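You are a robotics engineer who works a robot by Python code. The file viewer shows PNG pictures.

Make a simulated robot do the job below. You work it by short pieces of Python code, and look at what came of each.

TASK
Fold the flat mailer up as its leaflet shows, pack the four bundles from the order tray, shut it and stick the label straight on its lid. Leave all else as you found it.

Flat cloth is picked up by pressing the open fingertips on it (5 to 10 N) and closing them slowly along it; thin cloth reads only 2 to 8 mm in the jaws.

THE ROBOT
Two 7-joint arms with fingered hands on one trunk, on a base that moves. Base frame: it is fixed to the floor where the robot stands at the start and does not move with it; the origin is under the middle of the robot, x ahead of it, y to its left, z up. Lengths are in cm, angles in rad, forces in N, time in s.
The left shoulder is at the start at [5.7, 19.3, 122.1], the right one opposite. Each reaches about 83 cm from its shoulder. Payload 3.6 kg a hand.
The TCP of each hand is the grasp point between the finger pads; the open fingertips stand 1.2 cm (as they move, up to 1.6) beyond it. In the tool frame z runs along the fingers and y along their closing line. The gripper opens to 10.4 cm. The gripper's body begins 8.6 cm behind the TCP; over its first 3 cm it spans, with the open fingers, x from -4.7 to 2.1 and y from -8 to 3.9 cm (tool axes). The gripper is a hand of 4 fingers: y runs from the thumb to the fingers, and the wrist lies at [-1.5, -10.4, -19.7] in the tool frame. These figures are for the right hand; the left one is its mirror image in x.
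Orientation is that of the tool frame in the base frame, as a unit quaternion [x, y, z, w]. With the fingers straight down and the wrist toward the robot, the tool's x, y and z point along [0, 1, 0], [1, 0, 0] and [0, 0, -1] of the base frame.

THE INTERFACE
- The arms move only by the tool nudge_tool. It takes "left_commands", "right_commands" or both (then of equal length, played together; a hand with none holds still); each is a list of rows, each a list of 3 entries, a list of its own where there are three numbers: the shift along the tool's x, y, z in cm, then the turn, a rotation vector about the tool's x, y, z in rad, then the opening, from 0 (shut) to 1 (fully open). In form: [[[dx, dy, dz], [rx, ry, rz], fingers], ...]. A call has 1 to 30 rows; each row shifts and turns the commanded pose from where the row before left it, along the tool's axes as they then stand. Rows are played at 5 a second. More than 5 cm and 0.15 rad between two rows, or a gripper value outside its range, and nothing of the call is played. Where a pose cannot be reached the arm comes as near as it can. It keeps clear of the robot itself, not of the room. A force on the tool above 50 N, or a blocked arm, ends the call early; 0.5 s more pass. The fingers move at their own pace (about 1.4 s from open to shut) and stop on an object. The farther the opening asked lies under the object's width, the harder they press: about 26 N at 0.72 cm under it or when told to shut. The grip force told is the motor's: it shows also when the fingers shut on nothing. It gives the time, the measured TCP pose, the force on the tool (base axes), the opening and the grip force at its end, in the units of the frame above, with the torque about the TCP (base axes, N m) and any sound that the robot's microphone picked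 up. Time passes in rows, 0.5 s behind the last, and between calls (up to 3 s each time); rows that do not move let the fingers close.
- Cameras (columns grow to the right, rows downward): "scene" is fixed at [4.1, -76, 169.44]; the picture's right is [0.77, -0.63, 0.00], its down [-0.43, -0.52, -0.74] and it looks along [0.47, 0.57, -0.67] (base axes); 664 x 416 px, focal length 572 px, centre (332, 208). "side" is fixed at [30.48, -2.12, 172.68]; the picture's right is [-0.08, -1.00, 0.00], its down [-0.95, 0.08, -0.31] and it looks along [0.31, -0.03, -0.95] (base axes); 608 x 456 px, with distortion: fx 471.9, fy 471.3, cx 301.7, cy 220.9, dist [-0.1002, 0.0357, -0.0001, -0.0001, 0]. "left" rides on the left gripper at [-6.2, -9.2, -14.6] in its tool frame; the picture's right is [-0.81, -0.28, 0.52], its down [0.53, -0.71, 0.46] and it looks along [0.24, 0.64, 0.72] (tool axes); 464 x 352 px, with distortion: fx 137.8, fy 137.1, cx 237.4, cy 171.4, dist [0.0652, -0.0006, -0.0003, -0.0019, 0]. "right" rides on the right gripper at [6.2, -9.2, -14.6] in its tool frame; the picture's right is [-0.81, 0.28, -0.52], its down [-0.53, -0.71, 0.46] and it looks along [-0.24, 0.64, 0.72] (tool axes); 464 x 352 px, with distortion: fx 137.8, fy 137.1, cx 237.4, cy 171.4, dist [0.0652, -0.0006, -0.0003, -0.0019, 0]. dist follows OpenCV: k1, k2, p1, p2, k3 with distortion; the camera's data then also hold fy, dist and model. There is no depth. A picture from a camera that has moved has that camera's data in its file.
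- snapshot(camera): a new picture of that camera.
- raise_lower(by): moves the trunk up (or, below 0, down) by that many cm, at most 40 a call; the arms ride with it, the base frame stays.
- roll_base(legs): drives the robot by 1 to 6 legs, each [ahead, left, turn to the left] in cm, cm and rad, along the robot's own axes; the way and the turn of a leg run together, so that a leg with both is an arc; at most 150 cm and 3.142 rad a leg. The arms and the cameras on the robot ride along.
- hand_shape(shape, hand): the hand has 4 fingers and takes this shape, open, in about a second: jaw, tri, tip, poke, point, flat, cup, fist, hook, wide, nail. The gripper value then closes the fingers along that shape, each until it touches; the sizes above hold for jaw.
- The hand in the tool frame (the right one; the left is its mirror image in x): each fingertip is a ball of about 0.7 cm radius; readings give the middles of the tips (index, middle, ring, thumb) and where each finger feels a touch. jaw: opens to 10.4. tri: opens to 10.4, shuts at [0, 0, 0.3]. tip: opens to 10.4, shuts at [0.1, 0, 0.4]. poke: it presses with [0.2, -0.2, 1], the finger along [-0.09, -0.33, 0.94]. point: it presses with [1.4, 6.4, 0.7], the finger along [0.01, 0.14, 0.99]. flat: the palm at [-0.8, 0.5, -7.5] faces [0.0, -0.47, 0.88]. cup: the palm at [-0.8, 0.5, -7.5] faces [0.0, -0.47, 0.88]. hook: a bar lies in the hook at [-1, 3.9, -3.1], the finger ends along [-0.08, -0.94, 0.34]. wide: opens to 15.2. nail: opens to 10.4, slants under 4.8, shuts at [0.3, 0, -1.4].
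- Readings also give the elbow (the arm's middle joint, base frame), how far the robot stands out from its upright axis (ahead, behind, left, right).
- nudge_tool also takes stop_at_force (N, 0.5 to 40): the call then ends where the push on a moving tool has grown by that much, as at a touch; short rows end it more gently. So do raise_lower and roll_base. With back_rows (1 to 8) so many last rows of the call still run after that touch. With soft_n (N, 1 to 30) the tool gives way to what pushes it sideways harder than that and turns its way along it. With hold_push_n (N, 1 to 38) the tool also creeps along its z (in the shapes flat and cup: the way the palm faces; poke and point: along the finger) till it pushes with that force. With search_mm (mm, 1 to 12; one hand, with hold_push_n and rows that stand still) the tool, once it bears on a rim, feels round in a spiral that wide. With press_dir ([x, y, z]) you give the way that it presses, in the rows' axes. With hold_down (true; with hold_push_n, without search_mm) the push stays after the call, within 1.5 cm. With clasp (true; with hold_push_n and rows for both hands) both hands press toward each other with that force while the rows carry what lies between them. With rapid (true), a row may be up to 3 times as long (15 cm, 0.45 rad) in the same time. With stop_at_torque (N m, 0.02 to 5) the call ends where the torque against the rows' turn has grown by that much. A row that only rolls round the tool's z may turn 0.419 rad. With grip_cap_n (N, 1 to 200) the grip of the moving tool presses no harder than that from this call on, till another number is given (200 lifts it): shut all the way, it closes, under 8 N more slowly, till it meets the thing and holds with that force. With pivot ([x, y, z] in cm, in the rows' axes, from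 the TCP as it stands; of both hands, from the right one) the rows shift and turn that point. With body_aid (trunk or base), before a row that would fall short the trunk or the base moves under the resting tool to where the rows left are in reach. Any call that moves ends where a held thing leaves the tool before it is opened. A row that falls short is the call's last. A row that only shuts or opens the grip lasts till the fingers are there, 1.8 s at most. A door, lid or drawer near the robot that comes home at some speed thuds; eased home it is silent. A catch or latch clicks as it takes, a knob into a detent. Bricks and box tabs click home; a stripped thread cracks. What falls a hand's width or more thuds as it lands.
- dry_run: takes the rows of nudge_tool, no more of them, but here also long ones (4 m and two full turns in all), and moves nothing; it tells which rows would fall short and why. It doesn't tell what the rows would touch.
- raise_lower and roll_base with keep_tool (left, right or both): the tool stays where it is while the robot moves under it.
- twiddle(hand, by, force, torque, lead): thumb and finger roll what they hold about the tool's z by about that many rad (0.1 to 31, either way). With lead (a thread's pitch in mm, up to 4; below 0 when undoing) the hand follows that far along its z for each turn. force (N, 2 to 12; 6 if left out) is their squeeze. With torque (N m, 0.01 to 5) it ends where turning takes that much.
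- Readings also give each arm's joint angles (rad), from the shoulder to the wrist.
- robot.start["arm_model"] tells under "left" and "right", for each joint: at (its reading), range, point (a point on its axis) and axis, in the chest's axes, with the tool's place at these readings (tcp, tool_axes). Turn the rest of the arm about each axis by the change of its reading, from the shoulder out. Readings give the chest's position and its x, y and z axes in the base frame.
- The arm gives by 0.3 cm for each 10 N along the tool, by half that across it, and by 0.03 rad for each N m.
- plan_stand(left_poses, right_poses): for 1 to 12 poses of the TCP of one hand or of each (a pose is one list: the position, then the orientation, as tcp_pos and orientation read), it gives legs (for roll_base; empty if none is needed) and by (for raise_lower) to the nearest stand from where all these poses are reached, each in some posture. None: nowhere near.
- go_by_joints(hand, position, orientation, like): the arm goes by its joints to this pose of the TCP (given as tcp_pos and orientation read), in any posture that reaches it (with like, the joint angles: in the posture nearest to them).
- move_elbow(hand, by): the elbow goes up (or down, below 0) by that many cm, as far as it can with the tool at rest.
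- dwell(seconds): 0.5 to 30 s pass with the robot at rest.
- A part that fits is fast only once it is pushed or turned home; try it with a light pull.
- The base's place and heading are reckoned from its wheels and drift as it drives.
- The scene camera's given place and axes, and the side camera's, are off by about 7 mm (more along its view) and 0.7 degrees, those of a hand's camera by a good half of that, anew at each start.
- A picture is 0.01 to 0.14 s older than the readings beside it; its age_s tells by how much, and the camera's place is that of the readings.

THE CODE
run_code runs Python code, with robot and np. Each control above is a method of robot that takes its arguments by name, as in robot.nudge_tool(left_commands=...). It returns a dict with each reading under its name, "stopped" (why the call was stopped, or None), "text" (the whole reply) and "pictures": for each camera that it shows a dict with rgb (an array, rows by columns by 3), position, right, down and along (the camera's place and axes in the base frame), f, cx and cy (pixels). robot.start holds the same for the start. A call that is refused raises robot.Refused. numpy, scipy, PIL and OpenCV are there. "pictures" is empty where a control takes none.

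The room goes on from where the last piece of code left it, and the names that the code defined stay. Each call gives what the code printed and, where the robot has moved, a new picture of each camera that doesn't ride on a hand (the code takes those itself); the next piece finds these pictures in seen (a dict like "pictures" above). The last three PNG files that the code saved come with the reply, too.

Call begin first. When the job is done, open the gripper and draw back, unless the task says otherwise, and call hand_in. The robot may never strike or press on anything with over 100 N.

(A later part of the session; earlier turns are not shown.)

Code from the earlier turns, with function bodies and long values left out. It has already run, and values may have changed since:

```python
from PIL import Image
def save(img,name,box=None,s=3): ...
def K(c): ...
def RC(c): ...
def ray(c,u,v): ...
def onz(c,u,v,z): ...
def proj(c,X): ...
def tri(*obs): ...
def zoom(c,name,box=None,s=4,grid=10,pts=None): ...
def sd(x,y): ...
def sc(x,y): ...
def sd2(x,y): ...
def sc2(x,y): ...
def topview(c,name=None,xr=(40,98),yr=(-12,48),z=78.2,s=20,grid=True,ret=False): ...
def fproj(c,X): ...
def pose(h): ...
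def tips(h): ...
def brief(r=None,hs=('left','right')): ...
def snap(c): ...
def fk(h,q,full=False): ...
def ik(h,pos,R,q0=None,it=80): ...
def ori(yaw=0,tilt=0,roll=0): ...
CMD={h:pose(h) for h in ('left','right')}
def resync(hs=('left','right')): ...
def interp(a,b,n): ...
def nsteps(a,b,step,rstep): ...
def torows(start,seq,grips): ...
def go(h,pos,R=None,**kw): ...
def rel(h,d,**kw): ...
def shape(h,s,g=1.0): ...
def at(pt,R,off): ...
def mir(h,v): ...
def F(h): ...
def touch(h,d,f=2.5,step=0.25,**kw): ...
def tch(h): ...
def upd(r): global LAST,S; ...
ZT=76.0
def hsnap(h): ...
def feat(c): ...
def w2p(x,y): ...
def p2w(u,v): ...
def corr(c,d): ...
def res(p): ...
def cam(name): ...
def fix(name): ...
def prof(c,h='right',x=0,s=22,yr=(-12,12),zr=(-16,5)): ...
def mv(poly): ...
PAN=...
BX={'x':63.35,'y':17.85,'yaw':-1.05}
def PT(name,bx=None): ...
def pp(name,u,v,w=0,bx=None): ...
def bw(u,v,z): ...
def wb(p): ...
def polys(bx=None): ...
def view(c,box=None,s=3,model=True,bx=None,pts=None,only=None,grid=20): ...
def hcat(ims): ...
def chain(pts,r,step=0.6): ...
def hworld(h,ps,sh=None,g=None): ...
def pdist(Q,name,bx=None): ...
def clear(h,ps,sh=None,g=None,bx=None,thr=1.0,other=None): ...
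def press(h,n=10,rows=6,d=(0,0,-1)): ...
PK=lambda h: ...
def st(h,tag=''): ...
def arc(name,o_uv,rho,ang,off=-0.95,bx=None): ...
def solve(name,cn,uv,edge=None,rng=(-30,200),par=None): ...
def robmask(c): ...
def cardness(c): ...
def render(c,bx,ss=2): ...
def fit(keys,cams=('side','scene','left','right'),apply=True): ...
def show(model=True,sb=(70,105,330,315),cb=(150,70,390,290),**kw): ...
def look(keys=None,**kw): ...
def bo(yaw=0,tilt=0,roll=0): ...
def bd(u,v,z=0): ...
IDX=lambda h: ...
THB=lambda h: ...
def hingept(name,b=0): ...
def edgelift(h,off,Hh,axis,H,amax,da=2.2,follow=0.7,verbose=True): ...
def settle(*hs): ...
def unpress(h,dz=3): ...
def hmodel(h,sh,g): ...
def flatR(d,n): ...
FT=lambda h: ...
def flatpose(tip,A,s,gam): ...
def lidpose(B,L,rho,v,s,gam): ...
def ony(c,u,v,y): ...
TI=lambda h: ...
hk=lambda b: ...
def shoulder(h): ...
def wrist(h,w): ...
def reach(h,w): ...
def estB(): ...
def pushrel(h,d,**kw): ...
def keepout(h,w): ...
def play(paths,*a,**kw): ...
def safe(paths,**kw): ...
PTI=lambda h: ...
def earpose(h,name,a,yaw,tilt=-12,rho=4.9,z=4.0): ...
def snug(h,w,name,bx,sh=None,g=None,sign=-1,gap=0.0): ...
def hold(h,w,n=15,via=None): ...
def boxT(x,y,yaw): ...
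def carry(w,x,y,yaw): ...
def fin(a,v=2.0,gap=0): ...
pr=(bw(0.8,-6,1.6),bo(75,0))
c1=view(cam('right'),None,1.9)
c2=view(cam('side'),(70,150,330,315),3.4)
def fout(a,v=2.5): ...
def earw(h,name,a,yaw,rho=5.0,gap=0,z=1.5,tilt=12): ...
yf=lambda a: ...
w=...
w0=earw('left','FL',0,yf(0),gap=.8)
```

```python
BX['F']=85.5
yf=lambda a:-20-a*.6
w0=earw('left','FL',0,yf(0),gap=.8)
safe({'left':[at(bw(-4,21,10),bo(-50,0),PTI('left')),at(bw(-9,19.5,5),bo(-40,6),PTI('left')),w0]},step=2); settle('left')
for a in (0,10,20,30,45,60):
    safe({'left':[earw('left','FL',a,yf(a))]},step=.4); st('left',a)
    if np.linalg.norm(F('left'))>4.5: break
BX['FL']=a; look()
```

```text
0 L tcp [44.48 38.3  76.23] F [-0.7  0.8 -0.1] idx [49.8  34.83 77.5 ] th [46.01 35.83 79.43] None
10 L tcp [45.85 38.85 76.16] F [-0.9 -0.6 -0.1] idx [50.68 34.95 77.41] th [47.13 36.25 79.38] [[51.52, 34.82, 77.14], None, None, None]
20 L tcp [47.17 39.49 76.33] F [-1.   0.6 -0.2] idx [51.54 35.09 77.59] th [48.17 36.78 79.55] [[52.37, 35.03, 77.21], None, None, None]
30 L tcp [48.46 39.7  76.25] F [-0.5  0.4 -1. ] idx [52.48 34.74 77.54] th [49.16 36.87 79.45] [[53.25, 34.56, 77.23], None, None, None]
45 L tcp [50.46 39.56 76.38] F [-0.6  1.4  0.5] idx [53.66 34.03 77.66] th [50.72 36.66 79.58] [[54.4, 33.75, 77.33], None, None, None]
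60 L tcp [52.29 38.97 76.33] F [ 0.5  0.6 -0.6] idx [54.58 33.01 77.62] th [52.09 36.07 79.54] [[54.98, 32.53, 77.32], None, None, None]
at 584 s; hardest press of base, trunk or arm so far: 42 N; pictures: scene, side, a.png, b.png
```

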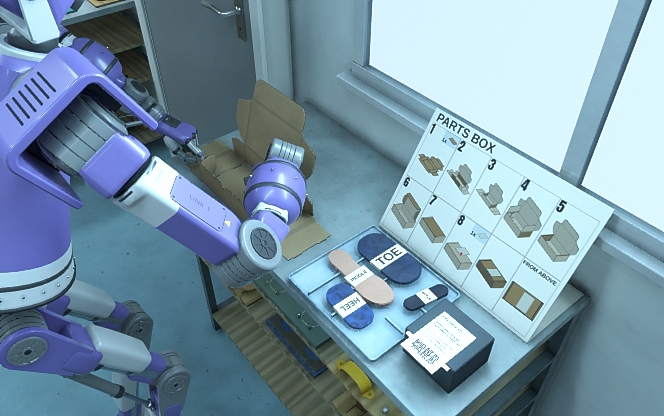

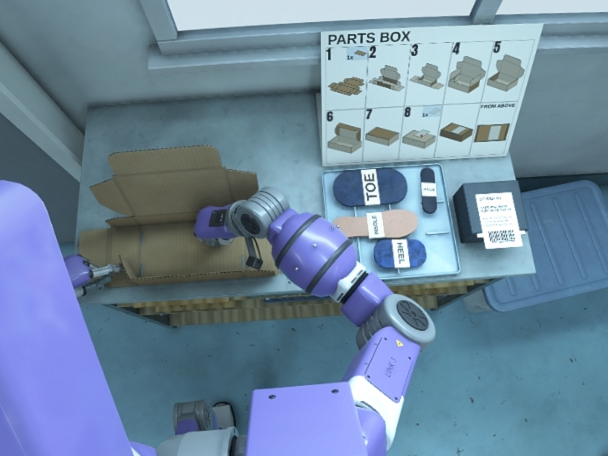

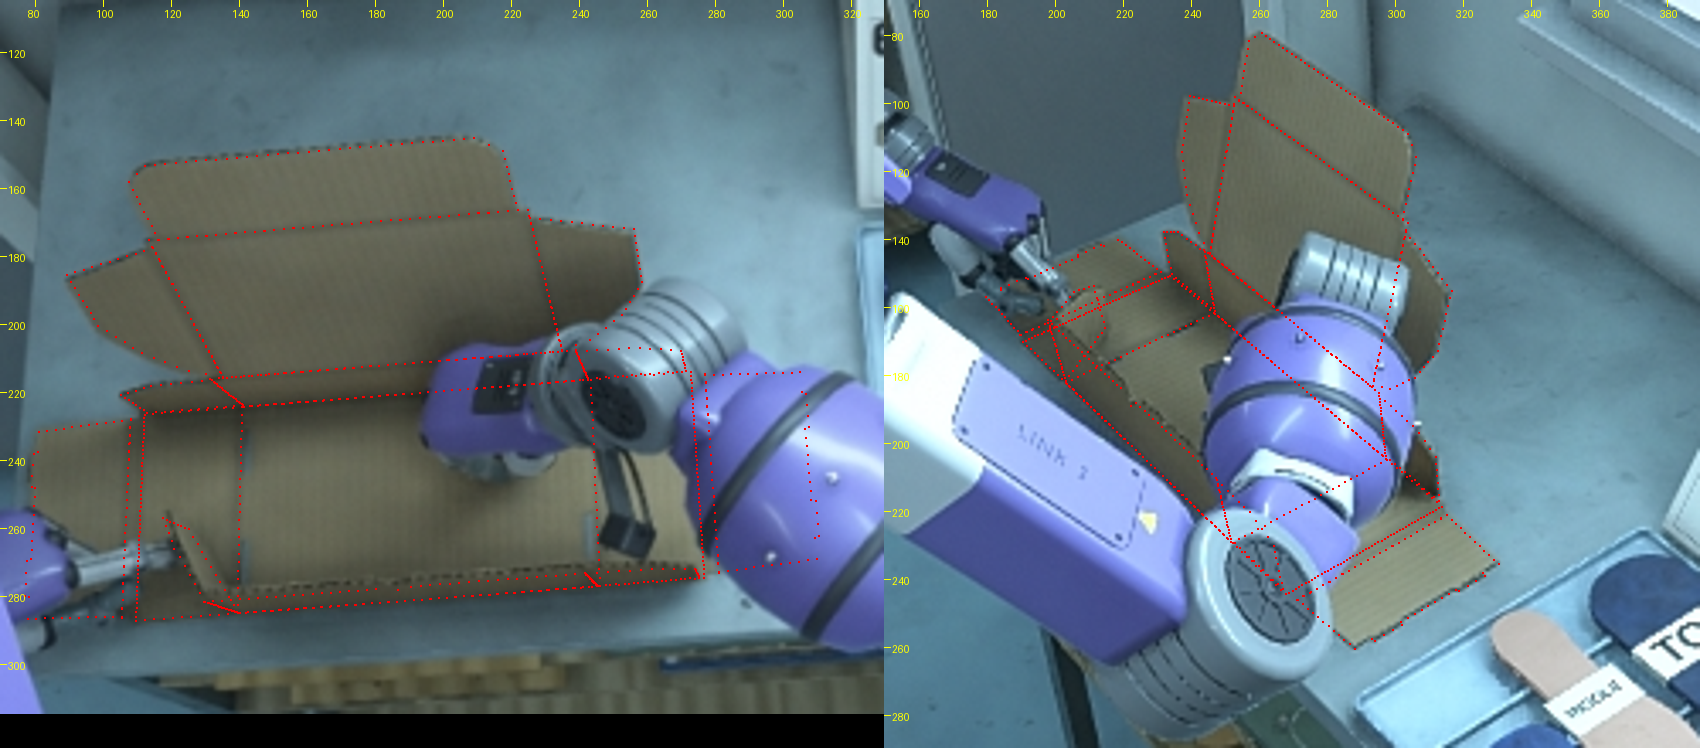

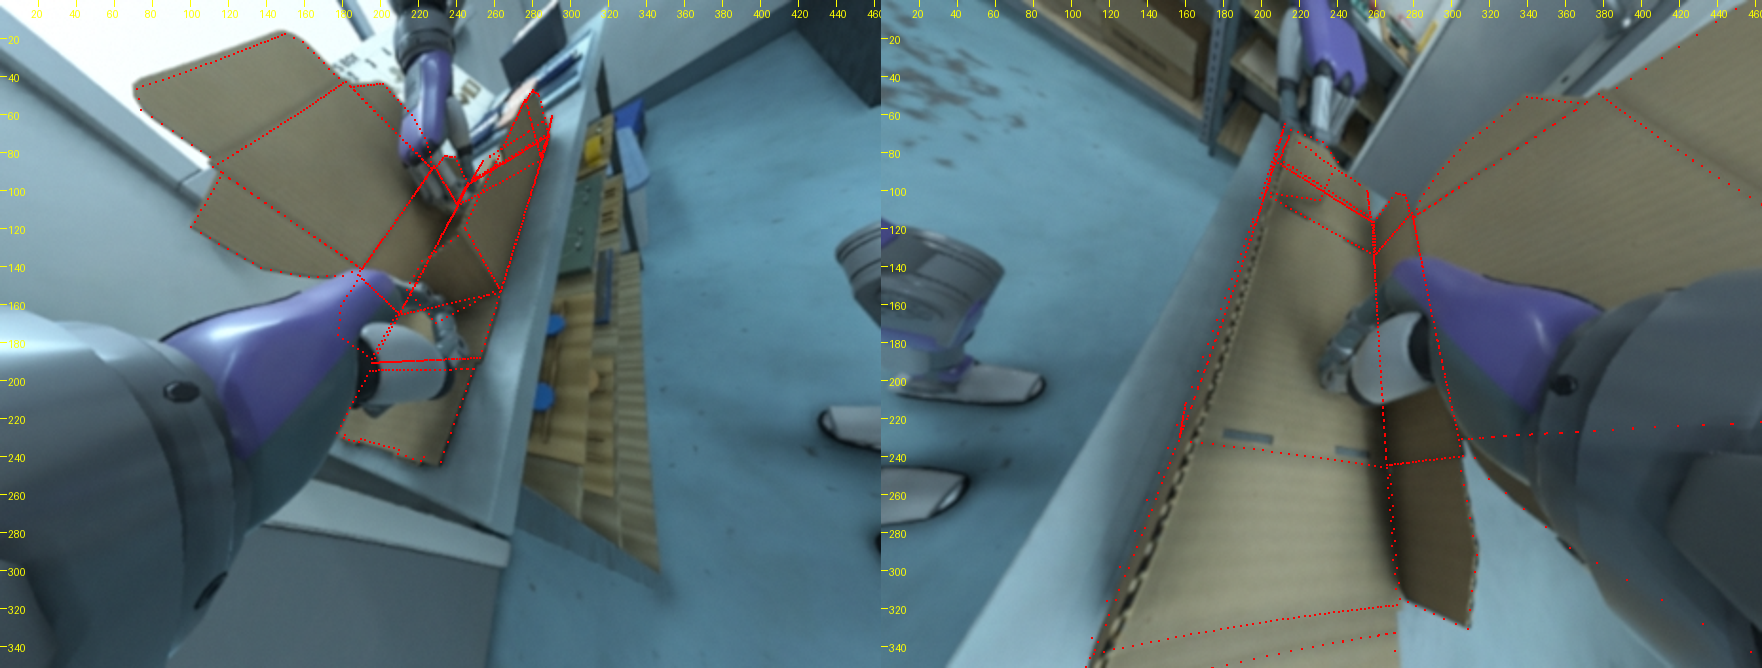

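```python
BX['F']=89
for a in (75,90,105,118,128):
    safe({'left':[earw('left','FL',a-7,yf(a-7)),earw('left','FL',a,yf(a))]},step=.5); st('left',a)
    if np.linalg.norm(F('left'))>4.5: break
upd(robot.dwell(seconds=2))
safe({'left':[earw('left','FL',a,yf(a)) for a in (110,90,70)]},step=.8)
BX['FL']=90; look()
```

```text
75 L tcp [54.13 38.02 76.21] F [ 0.4  0.6 -0.1] idx [55.49 32.01 77.5 ] th [53.47 35.19 79.42] [[55.31, 31.08, 77.23], None, None, None]
90 L tcp [55.42 36.97 76.23] F [ 0.   0.6 -0.3] idx [55.76 30.54 77.53] th [54.33 34.28 79.44] [[55.48, 29.76, 77.22], None, None, None]
105 L tcp [56.4  35.61 76.09] F [0.2 1.2 0.2] idx [55.72 29.68 77.4 ] th [54.9  33.11 79.29] [[55.39, 28.91, 77.78], None, None, None]
118 L tcp [57.11 34.25 76.16] F [ 0.6  0.9 -0.2] idx [55.53 28.1  77.49] th [55.29 31.97 79.35] [[55.11, 27.47, 77.14], None, None, None]
128 L tcp [57.41 33.35 76.08] F [0.6 0.8 1.3] idx [55.25 27.54 77.34] th [55.35 31.29 79.28] [[54.64, 26.87, 76.92], None, None, None]
at 594 s; hardest press of base, trunk or arm so far: 42 N; pictures: scene, side, a.png, b.png
```

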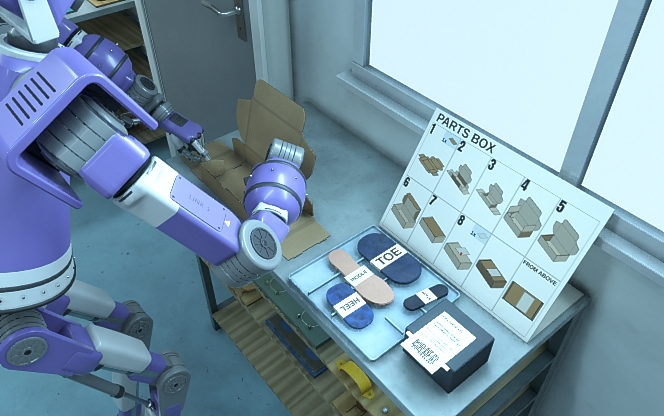

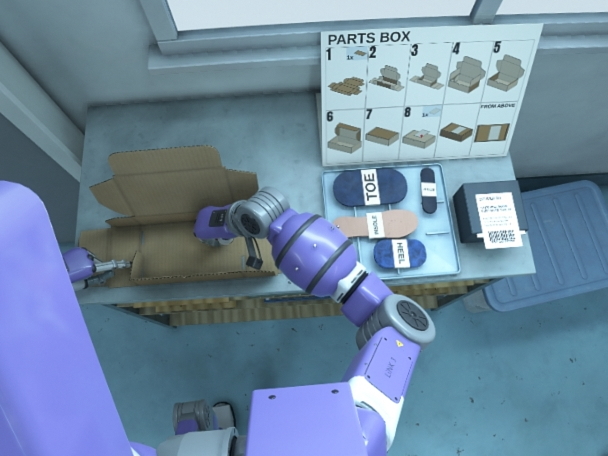

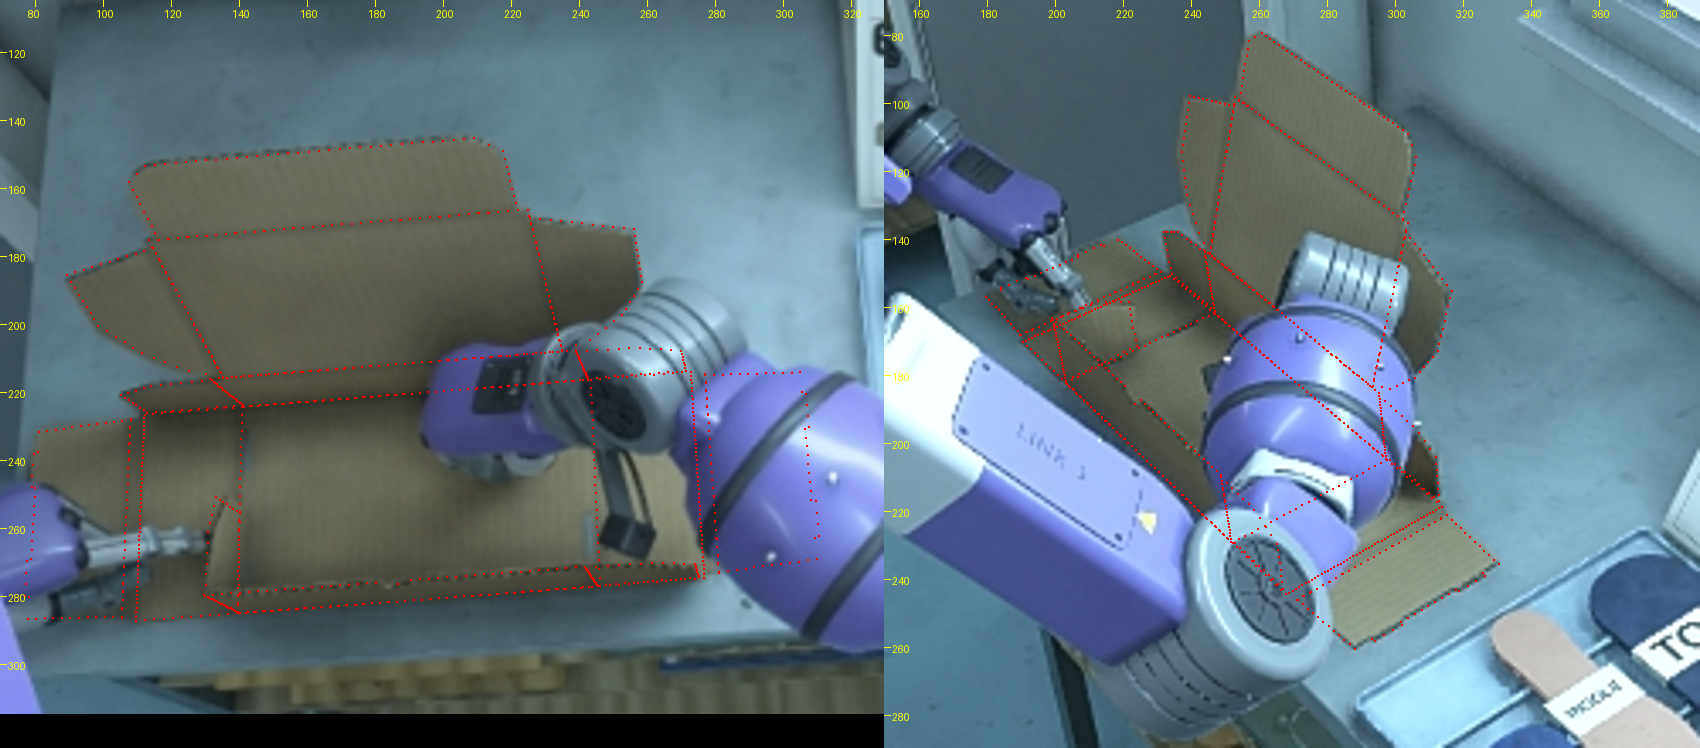

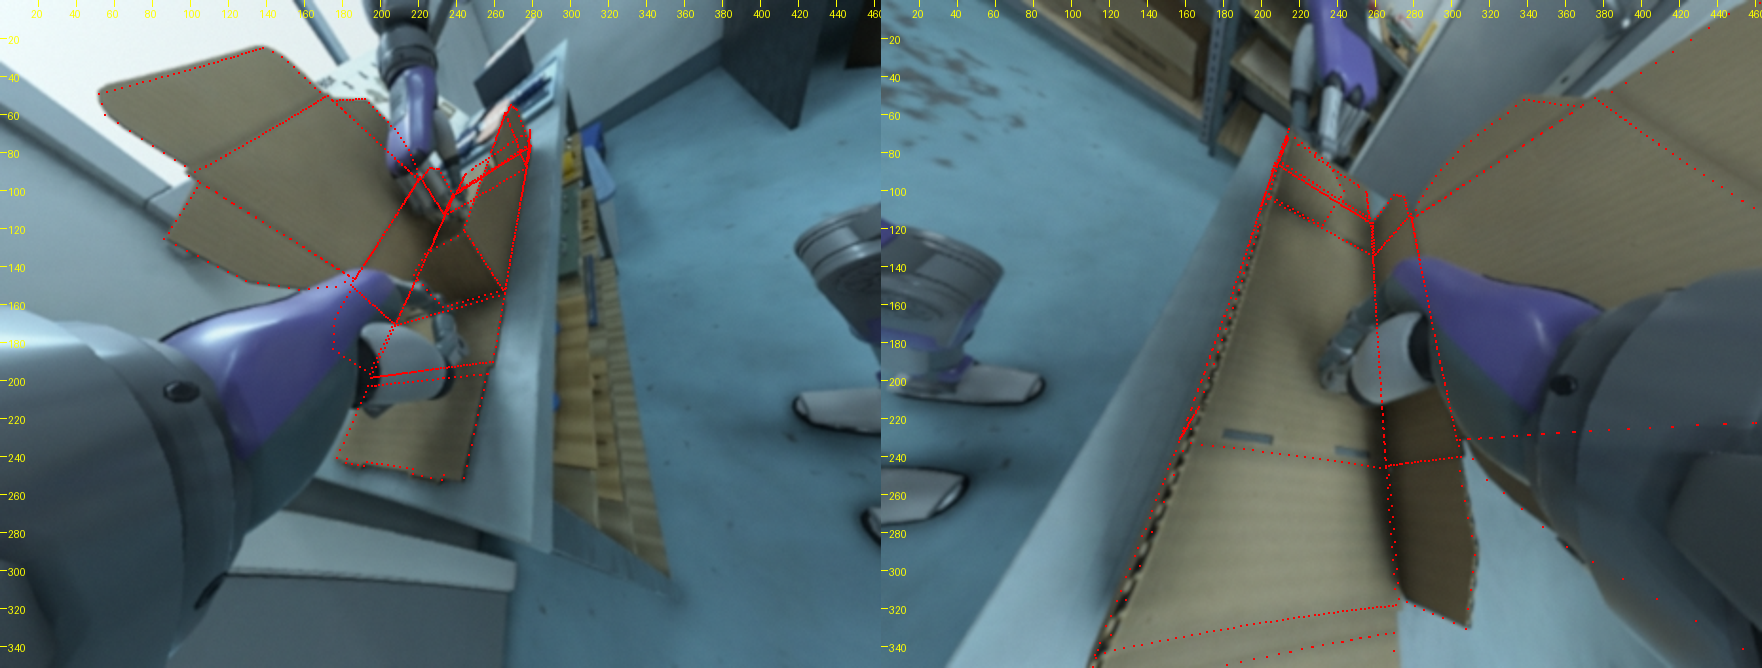

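```python
BX['FL']=91
def earw(h,name,a,yaw,rho=5.0,gap=0,z=1.5,tilt=12,roll=0):
    w=at(arc(name,(-1 if name[0]=='F' else 1)*(6.5+z),rho,a,-1.4),bo(yaw,tilt,roll),PTI(h)); return snug(h,w,name,dict(BX,**{name:a}),'point',1,gap=gap)
def bl(a,h='left',gap=0,rho=5.0):
    s=1 if h=='left' else -1
    return earw(h,'BL' if s>0 else 'BR',a,s*(-90+max(0,a-40)*.3),roll=s*-12*(1-a/110),gap=gap,rho=rho)
for a in (0,30,60,90,110,128):
    w=bl(a); print(a,reach('left',w),wb(w[0]+w[1].apply(PTI('left'))),clear('left',w,'point',1,bx=dict(BX,BL=a),other=1,thr=.7),keepout('left',w))
w0=bl(0,gap=.8)
print(play({'left':[(CMD['left'][0]+bd(0,6,3),CMD['left'][1]),(w0[0]+bd(0,5,3),w0[1]),w0]+[bl(a) for a in range(0,131,13)]},dry=True,unsafe=True))
```

```text
0 62.1 [ 7.4  16.    1.53] {'BL-index': -0.0, 'HH index/mid': 18.6} ['wrist door']
30 59.1 [ 4.82 15.75  1.42] {'BL-index': 0.0, 'SL-index': 0.4, 'HH index/index': 17.7} ['wrist door']
60 54.6 [ 2.7  14.25  1.33] {'BL-index': 0.0, 'SL-index': 0.3, 'table-index': 0.6, 'HH index/index': 15.9} []
90 49.7 [ 1.6  11.89  1.28] {'base-index': 0.5, 'BL-index': -0.0, 'SL-index': 0.3, 'table-index': 0.6, 'HH index/index': 13.5} []
110 46.9 [ 1.57 10.18  1.28] {'base-index': 0.3, 'BL-index': 0.0, 'SL-index': 0.7, 'table-index': 0.6, 'HH index/index': 11.8} []
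128 44.9 [2.06 8.68 1.3 ] {'base-index': 0.3, 'FL-thumb': -0.1, 'BL-index': -0.0, 'table-index': 0.6, 'HH index/index': 10.3} []
left hand would fall short: row 8 (row 8: the arm is stretched; short by 1.9 cm and 0.07 rad; another posture of the arm reaches the last pose; with body_aid the robot looks for a place from which the rows are in reach)
left fingertips at the last pose, as now bent (base frame): [[59.6, 27.3, 77.3], [58.0, 35.5, 81.5], [59.2, 36.4, 82.0], [57.5, 30.5, 79.2]]
at 594 s; hardest press of base, trunk or arm so far: 42 N; pictures: scene, side
```

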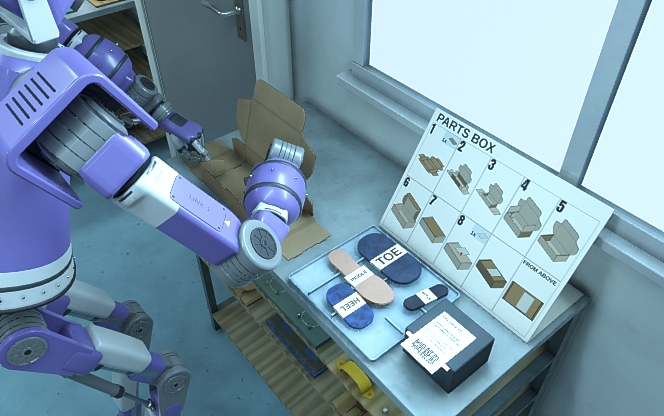

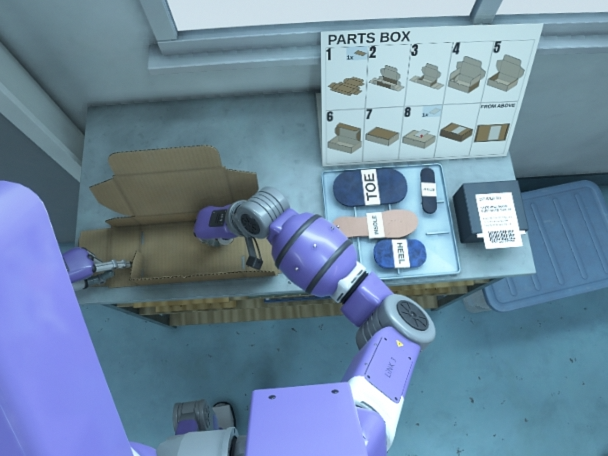

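```python
import inspect
print(BX)
show()
```

```text
{'x': 57.5, 'y': 19.0, 'yaw': -0.3, 'F': 89, 'B': 92.5, 'Lid': -19, 'T': 0.0, 'FL': 91, 'BL': 0.0, 'WL': 0.0, 'SL': 0.0, 'ML': 0.0, 'IL': 0.0, 'FR': 0.0, 'BR': 0.0, 'WR': 0.0, 'SR': 0.0, 'MR': 0.0, 'IR': 0.0}
at 594 s; hardest press of base, trunk or arm so far: 42 N; pictures: a.png, b.png
```

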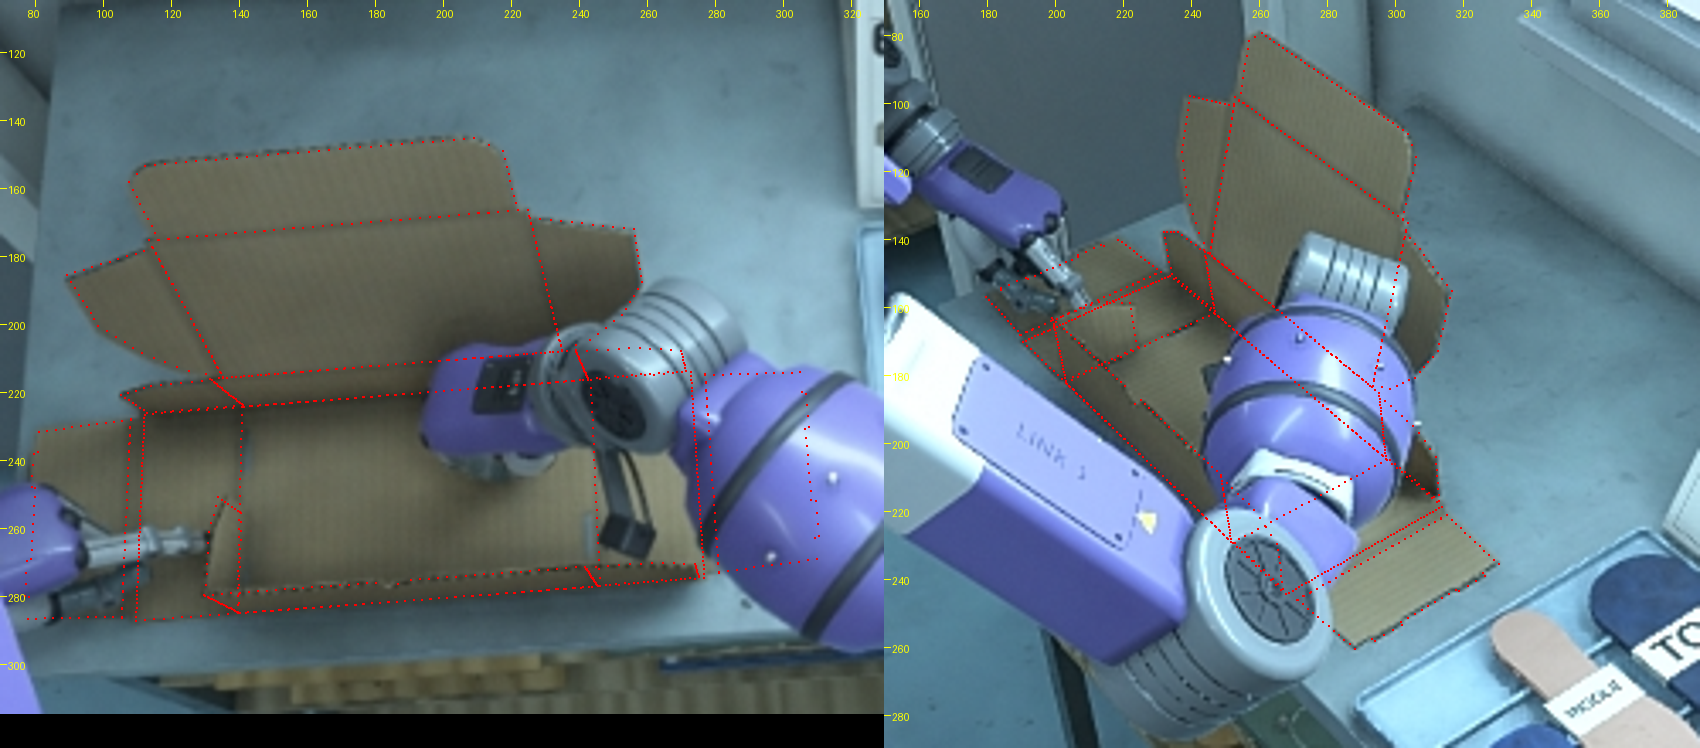

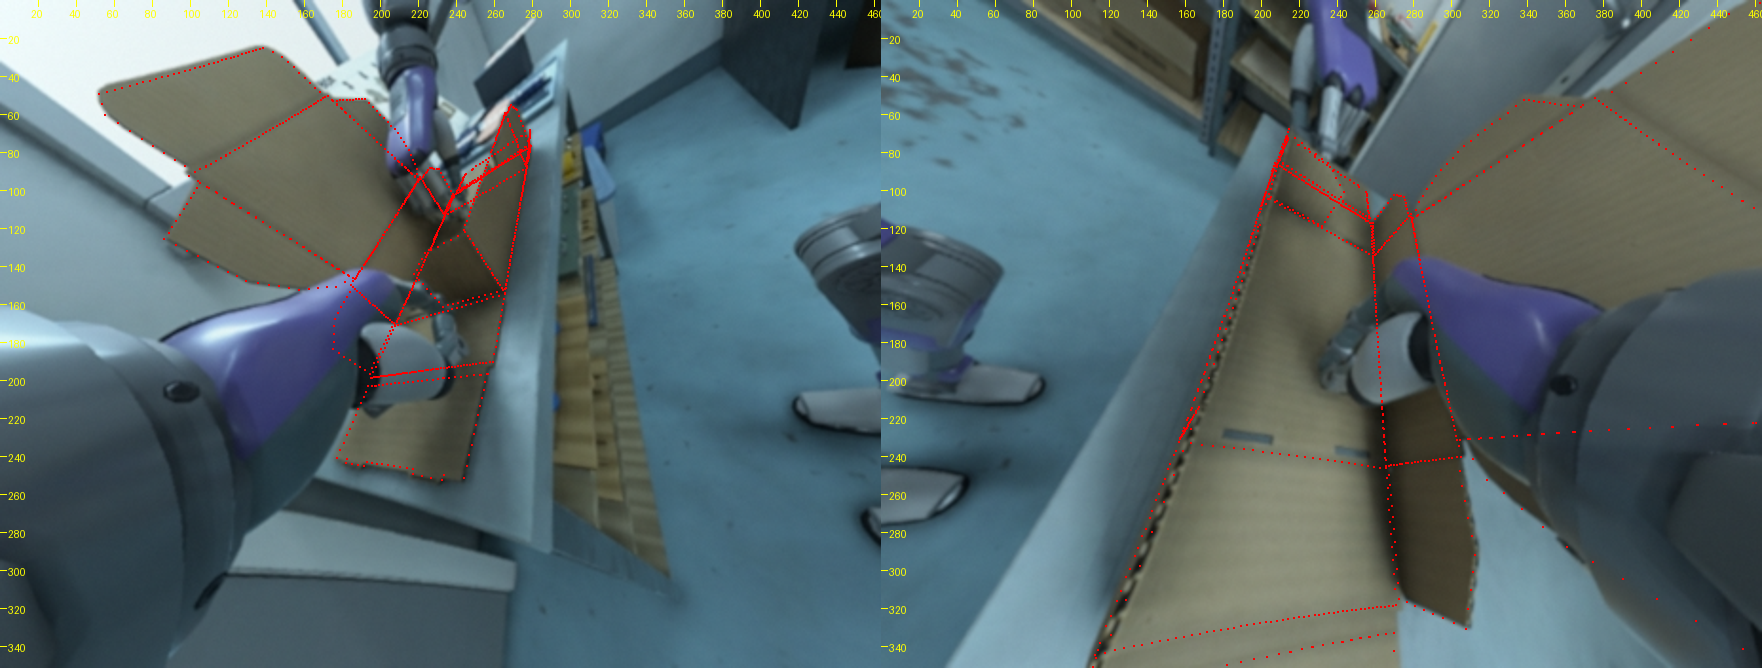

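```python
import itertools,time
def evalw(h,w,name,a,sh='point',g=1):
    bx=dict(BX,**{name:a}); Q,r,lab=hworld(h,w,sh,g)
    d=pdist(Q,name,bx)-r; i=d.argmin(); cz=Q[i,2]-ZT
    o=9;on=''
    for k in PAN:
        if k==name: continue
        dd=(pdist(Q,k,bx)-r); 
        if dd.min()<o: o=dd.min(); on=k+'-'+lab[dd.argmin()]
    return cz,lab[i],o,on
t0=time.time()
for a in (0,20,45):
    res=[]
    for yaw,tilt,roll in itertools.product((-50,-60,-70,-80,-90),(0,12,24),(-20,-10,0,10)):
        w=earw('left','BL',a,yaw,5.2,0,1.5,tilt,roll)
        cz,l,o,on=evalw('left',w,'BL',a); rc=reach('left',w); ko=keepout('left',w)
        tip=w[0]+w[1].apply(PTI('left')); dt=pdist(tip[None],'BL',dict(BX,BL=a))[0]-.7
        if o>.3 and cz<4: res.append((rc,yaw,tilt,roll,round(cz,1),l,round(dt,1),round(o,1),on,ko,np.round(wrist('left',w))))
    res.sort(key=lambda x:x[0]); print('a',a)
    for x in res[:10]: print('  ',x)
print(time.time()-t0)
```

```text
a 0
   (48.7, -60, 0, 0, np.float64(1.5), np.str_('index'), np.float64(-0.1), np.float64(0.7), 'SL-index', [], array([59., 51., 97.]))
   (49.3, -50, 0, -10, np.float64(1.5), np.str_('index'), np.float64(-0.1), np.float64(0.7), 'SL-index', [], array([59., 52., 96.]))
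   (50.1, -50, 12, -10, np.float64(1.5), np.str_('index'), np.float64(-0.1), np.float64(0.7), 'SL-index', [], array([56., 54., 93.]))
   (51.2, -70, 0, 0, np.float64(1.5), np.str_('index'), np.float64(-0.1), np.float64(0.7), 'SL-index', [], array([62., 52., 97.]))
   (52.0, -60, 0, -10, np.float64(1.5), np.str_('index'), np.float64(-0.1), np.float64(0.7), 'SL-index', [], array([62., 53., 96.]))
   (52.6, -50, 0, -20, np.float64(1.5), np.str_('index'), np.float64(-0.1), np.float64(0.7), 'SL-index', [], array([62., 54., 95.]))
   (52.8, -50, 12, -20, np.float64(1.5), np.str_('index'), np.float64(-0.1), np.float64(0.7), 'SL-index', [], array([58., 56., 91.]))
   (53.1, -60, 12, -10, np.float64(1.5), np.str_('index'), np.float64(-0.1), np.float64(0.7), 'SL-index', [], array([60., 56., 93.]))
   (53.7, -80, 0, 0, np.float64(1.5), np.str_('index'), np.float64(-0.0), np.float64(0.7), 'SL-index', [], array([65., 52., 97.]))
   (54.6, -70, 0, -10, np.float64(1.5), np.str_('index'), np.float64(-0.1), np.float64(0.7), 'SL-index', [], array([65., 53., 96.]))
a 20
   (44.8, -50, 0, 0, np.float64(1.5), np.str_('index'), np.float64(-0.1), np.float64(0.5), 'SL-index', [], array([55., 50., 97.]))
   (47.3, -60, 0, 0, np.float64(1.5), np.str_('index'), np.float64(-0.0), np.float64(0.5), 'SL-index', [], array([57., 51., 97.]))
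   (47.9, -50, 0, -10, np.float64(1.4), np.str_('index'), np.float64(-0.1), np.float64(0.4), 'SL-index', [], array([57., 52., 96.]))
   (48.8, -50, 12, -10, np.float64(1.5), np.str_('index'), np.float64(-0.1), np.float64(0.5), 'SL-index', [], array([54., 54., 93.]))
   (49.8, -70, 0, 0, np.float64(3.3), np.str_('index'), np.float64(-0.0), np.float64(0.5), 'SL-index', [], array([60., 52., 97.]))
   (50.5, -60, 0, -10, np.float64(1.4), np.str_('index'), np.float64(-0.0), np.float64(0.4), 'SL-index', [], array([60., 53., 96.]))
   (50.7, -50, 24, -10, np.float64(1.5), np.str_('index'), np.float64(-0.1), np.float64(0.4), 'IL-mid', [], array([52., 56., 88.]))
   (51.2, -50, 0, -20, np.float64(1.4), np.str_('index'), np.float64(-0.1), np.float64(0.4), 'SL-index', [], array([60., 54., 95.]))
   (51.5, -50, 12, -20, np.float64(1.4), np.str_('index'), np.float64(-0.1), np.float64(0.4), 'SL-index', [], array([56., 56., 91.]))
   (51.8, -60, 12, -10, np.float64(1.5), np.str_('index'), np.float64(-0.0), np.float64(0.5), 'SL-index', [], array([58., 56., 93.]))
a 45
   (43.0, -50, 0, 0, np.float64(3.2), np.str_('index'), np.float64(0.0), np.float64(0.4), 'SL-index', [], array([53., 49., 97.]))
   (44.6, -50, 12, 0, np.float64(3.2), np.str_('index'), np.float64(0.0), np.float64(0.4), 'SL-index', [], array([50., 52., 93.]))
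   (45.2, -70, 0, 10, np.float64(3.2), np.str_('index'), np.float64(0.4), np.float64(0.4), 'SL-index', [], array([55., 50., 97.]))
   (45.3, -60, 12, 10, np.float64(3.2), np.str_('index'), np.float64(0.3), np.float64(0.4), 'SL-index', [], array([51., 52., 93.]))
   (45.5, -60, 0, 0, np.float64(3.2), np.str_('index'), np.float64(0.1), np.float64(0.4), 'SL-index', [], array([55., 50., 97.]))
   (45.9, -50, 24, 10, np.float64(3.7), np.str_('index'), np.float64(0.3), np.float64(0.4), 'SL-index', [], array([47., 53., 89.]))
   (46.1, -50, 0, -10, np.float64(1.4), np.str_('index'), np.float64(-0.0), np.float64(0.4), 'SL-index', [], array([55., 51., 96.]))
   (47.1, -50, 12, -10, np.float64(1.4), np.str_('index'), np.float64(-0.0), np.float64(0.4), 'SL-index', [], array([52., 53., 92.]))
   (47.3, -50, 24, 0, np.float64(3.2), np.str_('index'), np.float64(-0.0), np.float64(0.4), 'SL-index', [], array([48., 54., 89.]))
   (47.4, -60, 12, 0, np.float64(3.2), np.str_('index'), np.float64(-0.0), np.float64(0.4), 'SL-index', [], array([53., 53., 93.]))
2.690324068069458
at 594 s; hardest press of base, trunk or arm so far: 42 N; pictures: none, as the robot has not moved
```

```python
for a in (70,100,128):
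    res=[]
    for yaw,tilt,roll in itertools.product((-50,-60,-70,-80,-90,-100),(6,12,24),(-20,-10,0,10)):
        w=earw('left','BL',a,yaw,5.0,0,1.7,tilt,roll)
        cz,l,o,on=evalw('left',w,'BL',a); rc=reach('left',w); ko=keepout('left',w)
        tip=w[0]+w[1].apply(PTI('left')); dt=pdist(tip[None],'BL',dict(BX,BL=a))[0]-.7
        if o>.3 and cz<3.6 and l=='index' and rc<57 and not ko: res.append((yaw,tilt,roll,rc,round(float(cz),1),round(float(dt),1),clear('left',w,'point',1,dict(BX,BL=a),thr=1.5,other=True)))
    print('a',a,len(res))
    for x in res[:40]: print('  ',x[:6],{str(k):v for k,v in x[6].items() if not k.startswith('table') and not k.startswith('BL-index')})
```

```text
.5, 'HH index/index': 15.1}
   (-80, 6, -10, 52.9, 3.3, 0.0) {'SL-index': 0.5, 'HH index/index': 15.0}
   (-80, 6, 0, 50.0, 3.3, 0.2) {'SL-index': 0.5, 'HH index/index': 15.1}
   (-80, 6, 10, 47.4, 3.3, 0.4) {'SL-index': 0.5, 'HH index/index': 15.2}
   (-80, 12, -20, 56.7, 1.5, 0.0) {'SL-index': 0.5, 'ML-mid': 1.4, 'IL-mid': 1.2, 'HH index/index': 15.3}
   (-80, 12, -10, 54.0, 1.5, 0.0) {'SL-index': 0.5, 'HH index/index': 15.2}
   (-80, 12, 0, 51.4, 3.3, 0.0) {'SL-index': 0.5, 'HH index/index': 15.1}
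a 100 51
   (-50, 6, -20, 46.5, 1.5, 0.0) {'base-index': 0.5, 'FL-index': 1.2, 'SL-index': 0.5, 'HH index/index': 12.9}
   (-50, 6, -10, 43.6, 3.3, 0.1) {'base-index': 0.5, 'FL-index': 1.2, 'SL-index': 0.5, 'HH index/index': 12.7}
   (-50, 6, 0, 40.9, 3.3, 0.2) {'base-index': 0.5, 'FL-thumb': 1.4, 'FL-index': 1.0, 'SL-index': 0.5, 'HH index/index': 12.6}
   (-50, 6, 10, 38.6, 3.3, 0.4) {'base-index': 0.5, 'FL-thumb': 1.3, 'FL-index': 0.4, 'SL-index': 0.5, 'HH index/index': 12.6}
   (-50, 12, -20, 46.8, 1.5, 0.0) {'base-index': 0.5, 'FL-index': 1.2, 'SL-mid': 1.3, 'SL-index': 0.5, 'ML-mid': 1.2, 'IL-mid': 1.2, 'HH index/index': 12.9}
   (-50, 12, -10, 44.2, 1.5, 0.0) {'base-index': 0.5, 'FL-index': 1.2, 'SL-index': 0.5, 'HH index/index': 12.8}
   (-50, 12, 0, 41.8, 3.3, 0.1) {'base-index': 0.5, 'FL-thumb': 1.4, 'FL-index': 0.9, 'SL-index': 0.5, 'HH index/index': 12.6}
   (-50, 24, -10, 46.3, 1.5, 0.0) {'base-index': 0.5, 'FL-index': 1.2, 'SL-mid': 0.4, 'SL-index': 0.5, 'ML-mid': 0.4, 'IL-mid': 0.5, 'HH index/index': 12.9}
   (-50, 24, 0, 44.6, 1.5, 0.0) {'base-index': 0.5, 'FL-index': 0.8, 'SL-mid': 0.8, 'SL-thumb': 1.5, 'SL-index': 0.5, 'ML-mid': 0.8, 'IL-mid': 1.0, 'HH index/index': 12.8}
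   (-60, 6, -20, 49.3, 3.2, 0.0) {'base-index': 0.5, 'FL-index': 1.2, 'SL-index': 0.5, 'HH index/index': 12.8}
   (-60, 6, -10, 46.3, 3.3, 0.1) {'base-index': 0.5, 'FL-index': 1.2, 'SL-index': 0.5, 'HH index/index': 12.7}
   (-60, 6, 0, 43.4, 3.3, 0.3) {'base-index': 0.5, 'FL-index': 1.1, 'SL-index': 0.5, 'HH index/index': 12.6}
   (-60, 6, 10, 40.9, 3.3, 0.4) {'base-index': 0.5, 'FL-index': 0.5, 'SL-index': 0.5, 'HH index/index': 12.6}
   (-60, 12, -20, 49.7, 1.5, 0.0) {'base-index': 0.5, 'FL-index': 1.2, 'SL-mid': 1.3, 'SL-index': 0.5, 'ML-mid': 1.2, 'IL-mid': 1.2, 'HH index/index': 12.9}
   (-60, 12, -10, 47.0, 1.5, 0.0) {'base-index': 0.5, 'FL-index': 1.2, 'SL-index': 0.5, 'HH index/index': 12.7}
   (-60, 12, 0, 44.5, 3.3, 0.1) {'base-index': 0.5, 'FL-index': 1.0, 'SL-index': 0.5, 'HH index/index': 12.6}
   (-60, 12, 10, 42.3, 3.3, 0.2) {'base-index': 0.5, 'FL-index': 0.4, 'SL-index': 0.5, 'HH index/index': 12.5}
   (-60, 24, -10, 49.2, 1.5, 0.0) {'base-index': 0.5, 'FL-index': 1.2, 'SL-mid': 0.5, 'SL-index': 0.5, 'ML-mid': 0.4, 'IL-mid': 0.4, 'HH index/index': 12.9}
   (-60, 24, 0, 47.4, 1.5, 0.0) {'base-index': 0.5, 'FL-index': 0.9, 'SL-mid': 0.9, 'SL-thumb': 1.5, 'SL-index': 0.5, 'ML-mid': 0.8, 'IL-mid': 0.8, 'HH index/index': 12.9}
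   (-60, 24, 10, 45.8, 1.5, 0.0) {'base-index': 0.5, 'FL-index': 0.5, 'SL-mid': 1.2, 'SL-thumb': 1.4, 'SL-index': 0.5, 'ML-mid': 1.2, 'IL-mid': 1.2, 'HH index/index': 12.7}
   (-70, 6, -20, 52.1, 3.2, 0.2) {'base-index': 0.5, 'FL-index': 1.2, 'SL-index': 0.5, 'HH index/index': 12.8}
   (-70, 6, -10, 49.0, 3.3, 0.2) {'base-index': 0.5, 'FL-index': 1.2, 'SL-index': 0.5, 'HH index/index': 12.7}
   (-70, 6, 0, 46.1, 3.3, 0.3) {'base-index': 0.5, 'FL-index': 1.1, 'SL-index': 0.5, 'HH index/index': 12.6}
   (-70, 6, 10, 43.4, 3.3, 0.3) {'base-index': 0.5, 'FL-index': 0.6, 'SL-index': 0.5, 'HH index/index': 12.6}
   (-70, 12, -20, 52.6, 1.5, 0.0) {'base-index': 0.5, 'FL-index': 1.2, 'SL-mid': 1.3, 'SL-index': 0.5, 'ML-mid': 1.2, 'IL-mid': 1.2, 'HH index/index': 12.8}
   (-70, 12, -10, 49.9, 1.5, 0.0) {'base-index': 0.5, 'FL-index': 1.2, 'SL-index': 0.5, 'HH index/index': 12.7}
   (-70, 12, 0, 47.3, 3.3, 0.1) {'base-index': 0.5, 'FL-index': 1.1, 'SL-index': 0.5, 'HH index/index': 12.6}
   (-70, 12, 10, 45.0, 3.3, 0.1) {'base-index': 0.5, 'FL-index': 0.6, 'SL-index': 0.5, 'HH index/index': 12.5}
   (-70, 24, -10, 52.2, 1.5, 0.0) {'base-index': 0.5, 'FL-index': 1.2, 'SL-mid': 0.5, 'SL-index': 0.5, 'ML-mid': 0.4, 'IL-mid': 0.4, 'HH index/index': 12.9}
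   (-70, 24, 0, 50.4, 1.5, 0.0) {'base-index': 0.5, 'FL-index': 1.0, 'SL-mid': 0.9, 'SL-thumb': 1.5, 'SL-index': 0.5, 'ML-mid': 0.8, 'IL-mid': 0.8, 'HH index/index': 12.9}
   (-70, 24, 10, 48.7, 1.5, 0.0) {'base-index': 0.5, 'FL-index': 0.7, 'SL-mid': 1.3, 'SL-thumb': 1.4, 'SL-index': 0.5, 'ML-mid': 1.2, 'IL-mid': 1.2, 'HH index/index': 12.8}
   (-80, 6, -20, 54.8, 3.2, 0.3) {'base-index': 0.5, 'FL-index': 1.2, 'WL-palm': 1.3, 'WL-mid': 1.5, 'SL-index': 0.5, 'HH index/index': 12.8}
   (-80, 6, -10, 51.7, 3.3, 0.3) {'base-index': 0.5, 'FL-index': 1.2, 'WL-palm': 1.0, 'WL-mid': 1.2, 'SL-index': 0.5, 'HH index/index': 12.7}
   (-80, 6, 0, 48.7, 3.3, 0.3) {'base-index': 0.5, 'FL-index': 1.1, 'WL-mid': 1.4, 'SL-index': 0.5, 'HH index/index': 12.6}
   (-80, 6, 10, 46.0, 3.3, 0.3) {'base-index': 0.5, 'FL-index': 0.7, 'SL-index': 0.5, 'HH index/index': 12.5}
   (-80, 12, -20, 55.4, 3.2, 0.1) {'base-index': 0.5, 'FL-index': 1.2, 'SL-mid': 1.3, 'SL-index': 0.5, 'ML-mid': 1.2, 'IL-mid': 1.2, 'HH index/index': 12.8}
   (-80, 12, -10, 52.7, 3.3, 0.1) {'base-index': 0.5, 'FL-index': 1.2, 'SL-index': 0.5, 'HH index/index': 12.7}
   (-80, 12, 0, 50.1, 3.3, 0.1) {'base-index': 0.5, 'FL-index': 1.1, 'SL-index': 0.5, 'HH index/index': 12.6}
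   (-80, 12, 10, 47.7, 3.3, 0.1) {'base-index': 0.5, 'FL-index': 0.7, 'SL-index': 0.5, 'HH index/index': 12.5}
   (-80, 24, -10, 55.2, 1.5, 0.0) {'base-index': 0.5, 'FL-index': 1.2, 'SL-mid': 0.5, 'SL-index': 0.5, 'ML-mid': 0.4, 'IL-mid': 0.4, 'HH index/index': 12.9}
a 128 16
   (-60, 6, -20, 49.0, 3.2, 0.4) {'base-index': 0.5, 'FL-thumb': 0.6, 'WL-palm': 1.4, 'HH index/index': 10.7}
   (-60, 12, -20, 49.4, 3.2, 0.2) {'base-index': 0.5, 'FL-thumb': 0.5, 'SL-mid': 1.2, 'ML-mid': 1.3, 'HH index/index': 10.7}
   (-70, 6, -20, 51.8, 3.2, 0.5) {'base-index': 0.5, 'FL-thumb': 1.1, 'WL-palm': 0.5, 'WL-mid': 0.8, 'HH index/index': 10.7}
   (-70, 12, -20, 52.3, 3.2, 0.3) {'base-index': 0.5, 'FL-thumb': 1.1, 'WL-palm': 1.3, 'WL-mid': 1.5, 'SL-mid': 1.2, 'ML-mid': 1.3, 'HH index/index': 10.7}
   (-70, 12, -10, 49.6, 3.3, 0.2) {'base-index': 0.5, 'FL-thumb': 0.7, 'WL-palm': 1.0, 'WL-mid': 1.0, 'HH index/index': 10.5}
   (-70, 12, 0, 47.0, 3.3, 0.1) {'base-index': 0.5, 'FL-thumb': 0.4, 'WL-mid': 1.3, 'HH index/index': 10.3}
   (-70, 24, -10, 51.9, 1.5, 0.1) {'base-index': 0.5, 'FL-thumb': 0.7, 'SL-mid': 0.4, 'ML-mid': 0.7, 'IL-mid': 1.3, 'HH index/index': 10.7}
   (-70, 24, 0, 50.0, 1.5, 0.1) {'base-index': 0.5, 'FL-thumb': 0.5, 'FL-index': 1.1, 'SL-mid': 0.8, 'SL-thumb': 1.5, 'ML-mid': 1.4, 'HH index/index': 10.6}
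   (-80, 6, 10, 45.8, 3.3, 0.2) {'base-index': 0.5, 'B-mid': 1.5, 'FL-thumb': 0.4, 'FL-index': 1.5, 'BL-mid': 1.5, 'WL-mid': 1.0, 'HH index/index': 10.1}
   (-80, 12, -20, 55.2, 3.2, 0.4) {'base-index': 0.5, 'WL-palm': 0.4, 'WL-mid': 0.6, 'SL-mid': 1.2, 'ML-mid': 1.5, 'HH index/index': 10.7}
   (-80, 12, 10, 47.5, 1.5, 0.1) {'base-index': 0.5, 'FL-thumb': 0.6, 'FL-index': 1.2, 'WL-mid': 1.2, 'HH index/index': 10.2}
   (-80, 24, -10, 54.9, 1.5, 0.1) {'base-index': 0.5, 'FL-thumb': 1.3, 'SL-mid': 0.4, 'ML-mid': 0.9, 'HH index/index': 10.7}
   (-80, 24, 0, 53.0, 1.5, 0.1) {'base-index': 0.5, 'FL-thumb': 1.0, 'WL-mid': 1.5, 'SL-mid': 0.8, 'SL-thumb': 1.5, 'HH index/index': 10.6}
   (-80, 24, 10, 51.3, 1.5, 0.1) {'base-index': 0.5, 'FL-thumb': 0.8, 'FL-index': 0.9, 'SL-mid': 1.2, 'SL-thumb': 1.4, 'HH index/index': 10.5}
   (-90, 24, 0, 56.0, 1.5, 0.1) {'base-index': 0.5, 'B-mid': 1.2, 'BL-mid': 1.2, 'WL-palm': 0.5, 'WL-mid': 0.5, 'SL-mid': 0.8, 'SL-thumb': 1.5, 'HH index/index': 10.6}
   (-90, 24, 10, 54.3, 1.5, 0.1) {'base-index': 0.5, 'B-mid': 1.2, 'FL-thumb': 1.4, 'FL-index': 1.2, 'BL-mid': 1.2, 'WL-palm': 1.1, 'WL-mid': 0.7, 'SL-mid': 1.2, 'SL-thumb': 1.4, 'HH index/index': 10.6}
at 594 s; hardest press of base, trunk or arm so far: 42 N; pictures: none, as the robot has not moved
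```

```python
def bl(a,h='left',gap=0,rho=5.0):
    s=1 if h=='left' else -1; t=np.clip((a-60)/68,0,1)
    return earw(h,'BL' if s>0 else 'BR',a,s*(-60-20*t),rho,gap,1.7,12+6*t,s*(-10+10*t))
def chk(h,ws,bx=None,thr=0.4,n=5,sh=None,g=None,skip=()):
    cur=CMD[h]; worst={}
    for j,w in enumerate(ws):
        for x in interp(cur,w,n):
            for k,v in clear(h,x,sh,g,bx,thr,other=True).items():
                k=str(k)
                if (k.startswith('HH') and v>2) or any(k.startswith(s) for s in skip): continue
                if v<worst.get(k,(9,))[0]: worst[k]=(v,j)
        cur=w
    return worst
w0=bl(0,gap=1.0)
p1=(CMD['left'][0]+bd(0,5,1),CMD['left'][1]); p2=(w0[0]+bd(0,4.5,1),w0[1])
ws=[p1,p2,w0]; print(chk('left',ws))
print(play({'left':ws+[bl(a) for a in range(0,129,16)]},dry=True))
```

```text
{}
every row is in reach
left fingertips at the last pose, as now bent (base frame): [[59.6, 27.4, 77.5], [60.5, 36.1, 80.7], [61.9, 36.7, 81.1], [58.5, 31.3, 79.0]]
at 594 s; hardest press of base, trunk or arm so far: 42 N; pictures: scene, side
```

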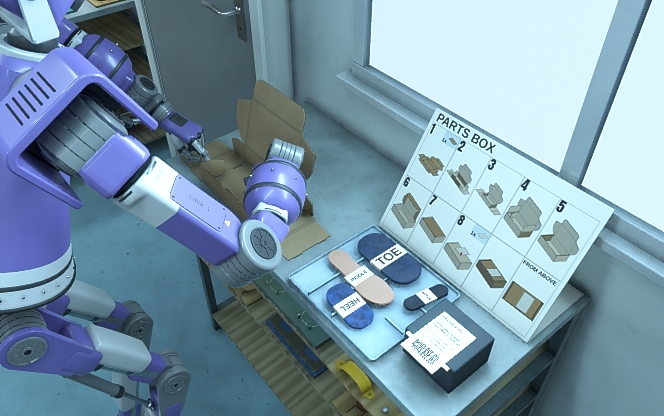

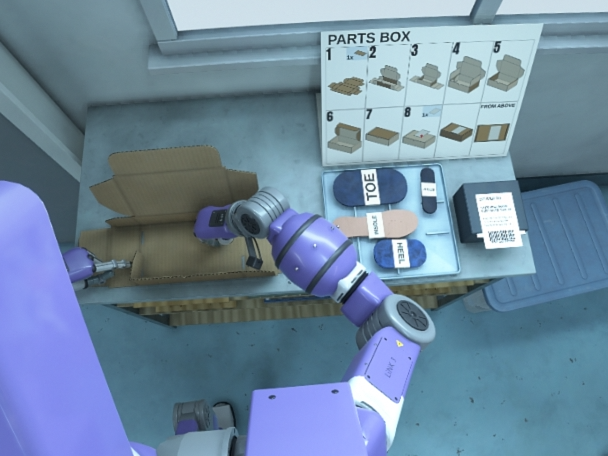

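```python
safe({'left':ws},step=2); settle('left'); st('left')
for a in range(0,65,16):
    play({'left':[bl(a-8),bl(a)]},step=.6,quiet=True); st('left',a)
BX['BL']=64; look()
```

```text
L tcp [64.65 40.7  76.2 ] F [-0.6  0.7 -0.5] idx [66.74 34.72 77.71] th [64.77 38.1  79.66] None
0 L tcp [62.88 40.58 76.01] F [-0.1  0.4  0. ] idx [64.97 34.6  77.52] th [63.   37.98 79.47] None
16 L tcp [61.56 40.67 76.07] F [1.6 0.7 0.3] idx [63.78 34.8  77.6 ] th [61.69 38.08 79.53] [[63.11, 34.71, 77.51], None, None, None]
32 L tcp [60.22 40.51 76.02] F [ 2.2  0.7 -1.2] idx [62.3  34.58 77.59] th [60.36 37.92 79.48] [[61.98, 34.16, 77.45], None, None, None]
48 L tcp [58.9  39.74 75.92] F [ 1.8  0.3 -0.7] idx [60.83 33.95 77.35] th [59.03 37.15 79.38] [[60.69, 33.12, 77.03], None, None, None]
64 L tcp [58.29 38.83 75.99] F [-0.1  0.1  0. ] idx [60.13 33.11 77.5 ] th [58.32 36.23 79.45] [[59.87, 32.34, 77.12], None, None, None]
at 604 s; hardest press of base, trunk or arm so far: 42 N; pictures: scene, side, a.png, b.png
```

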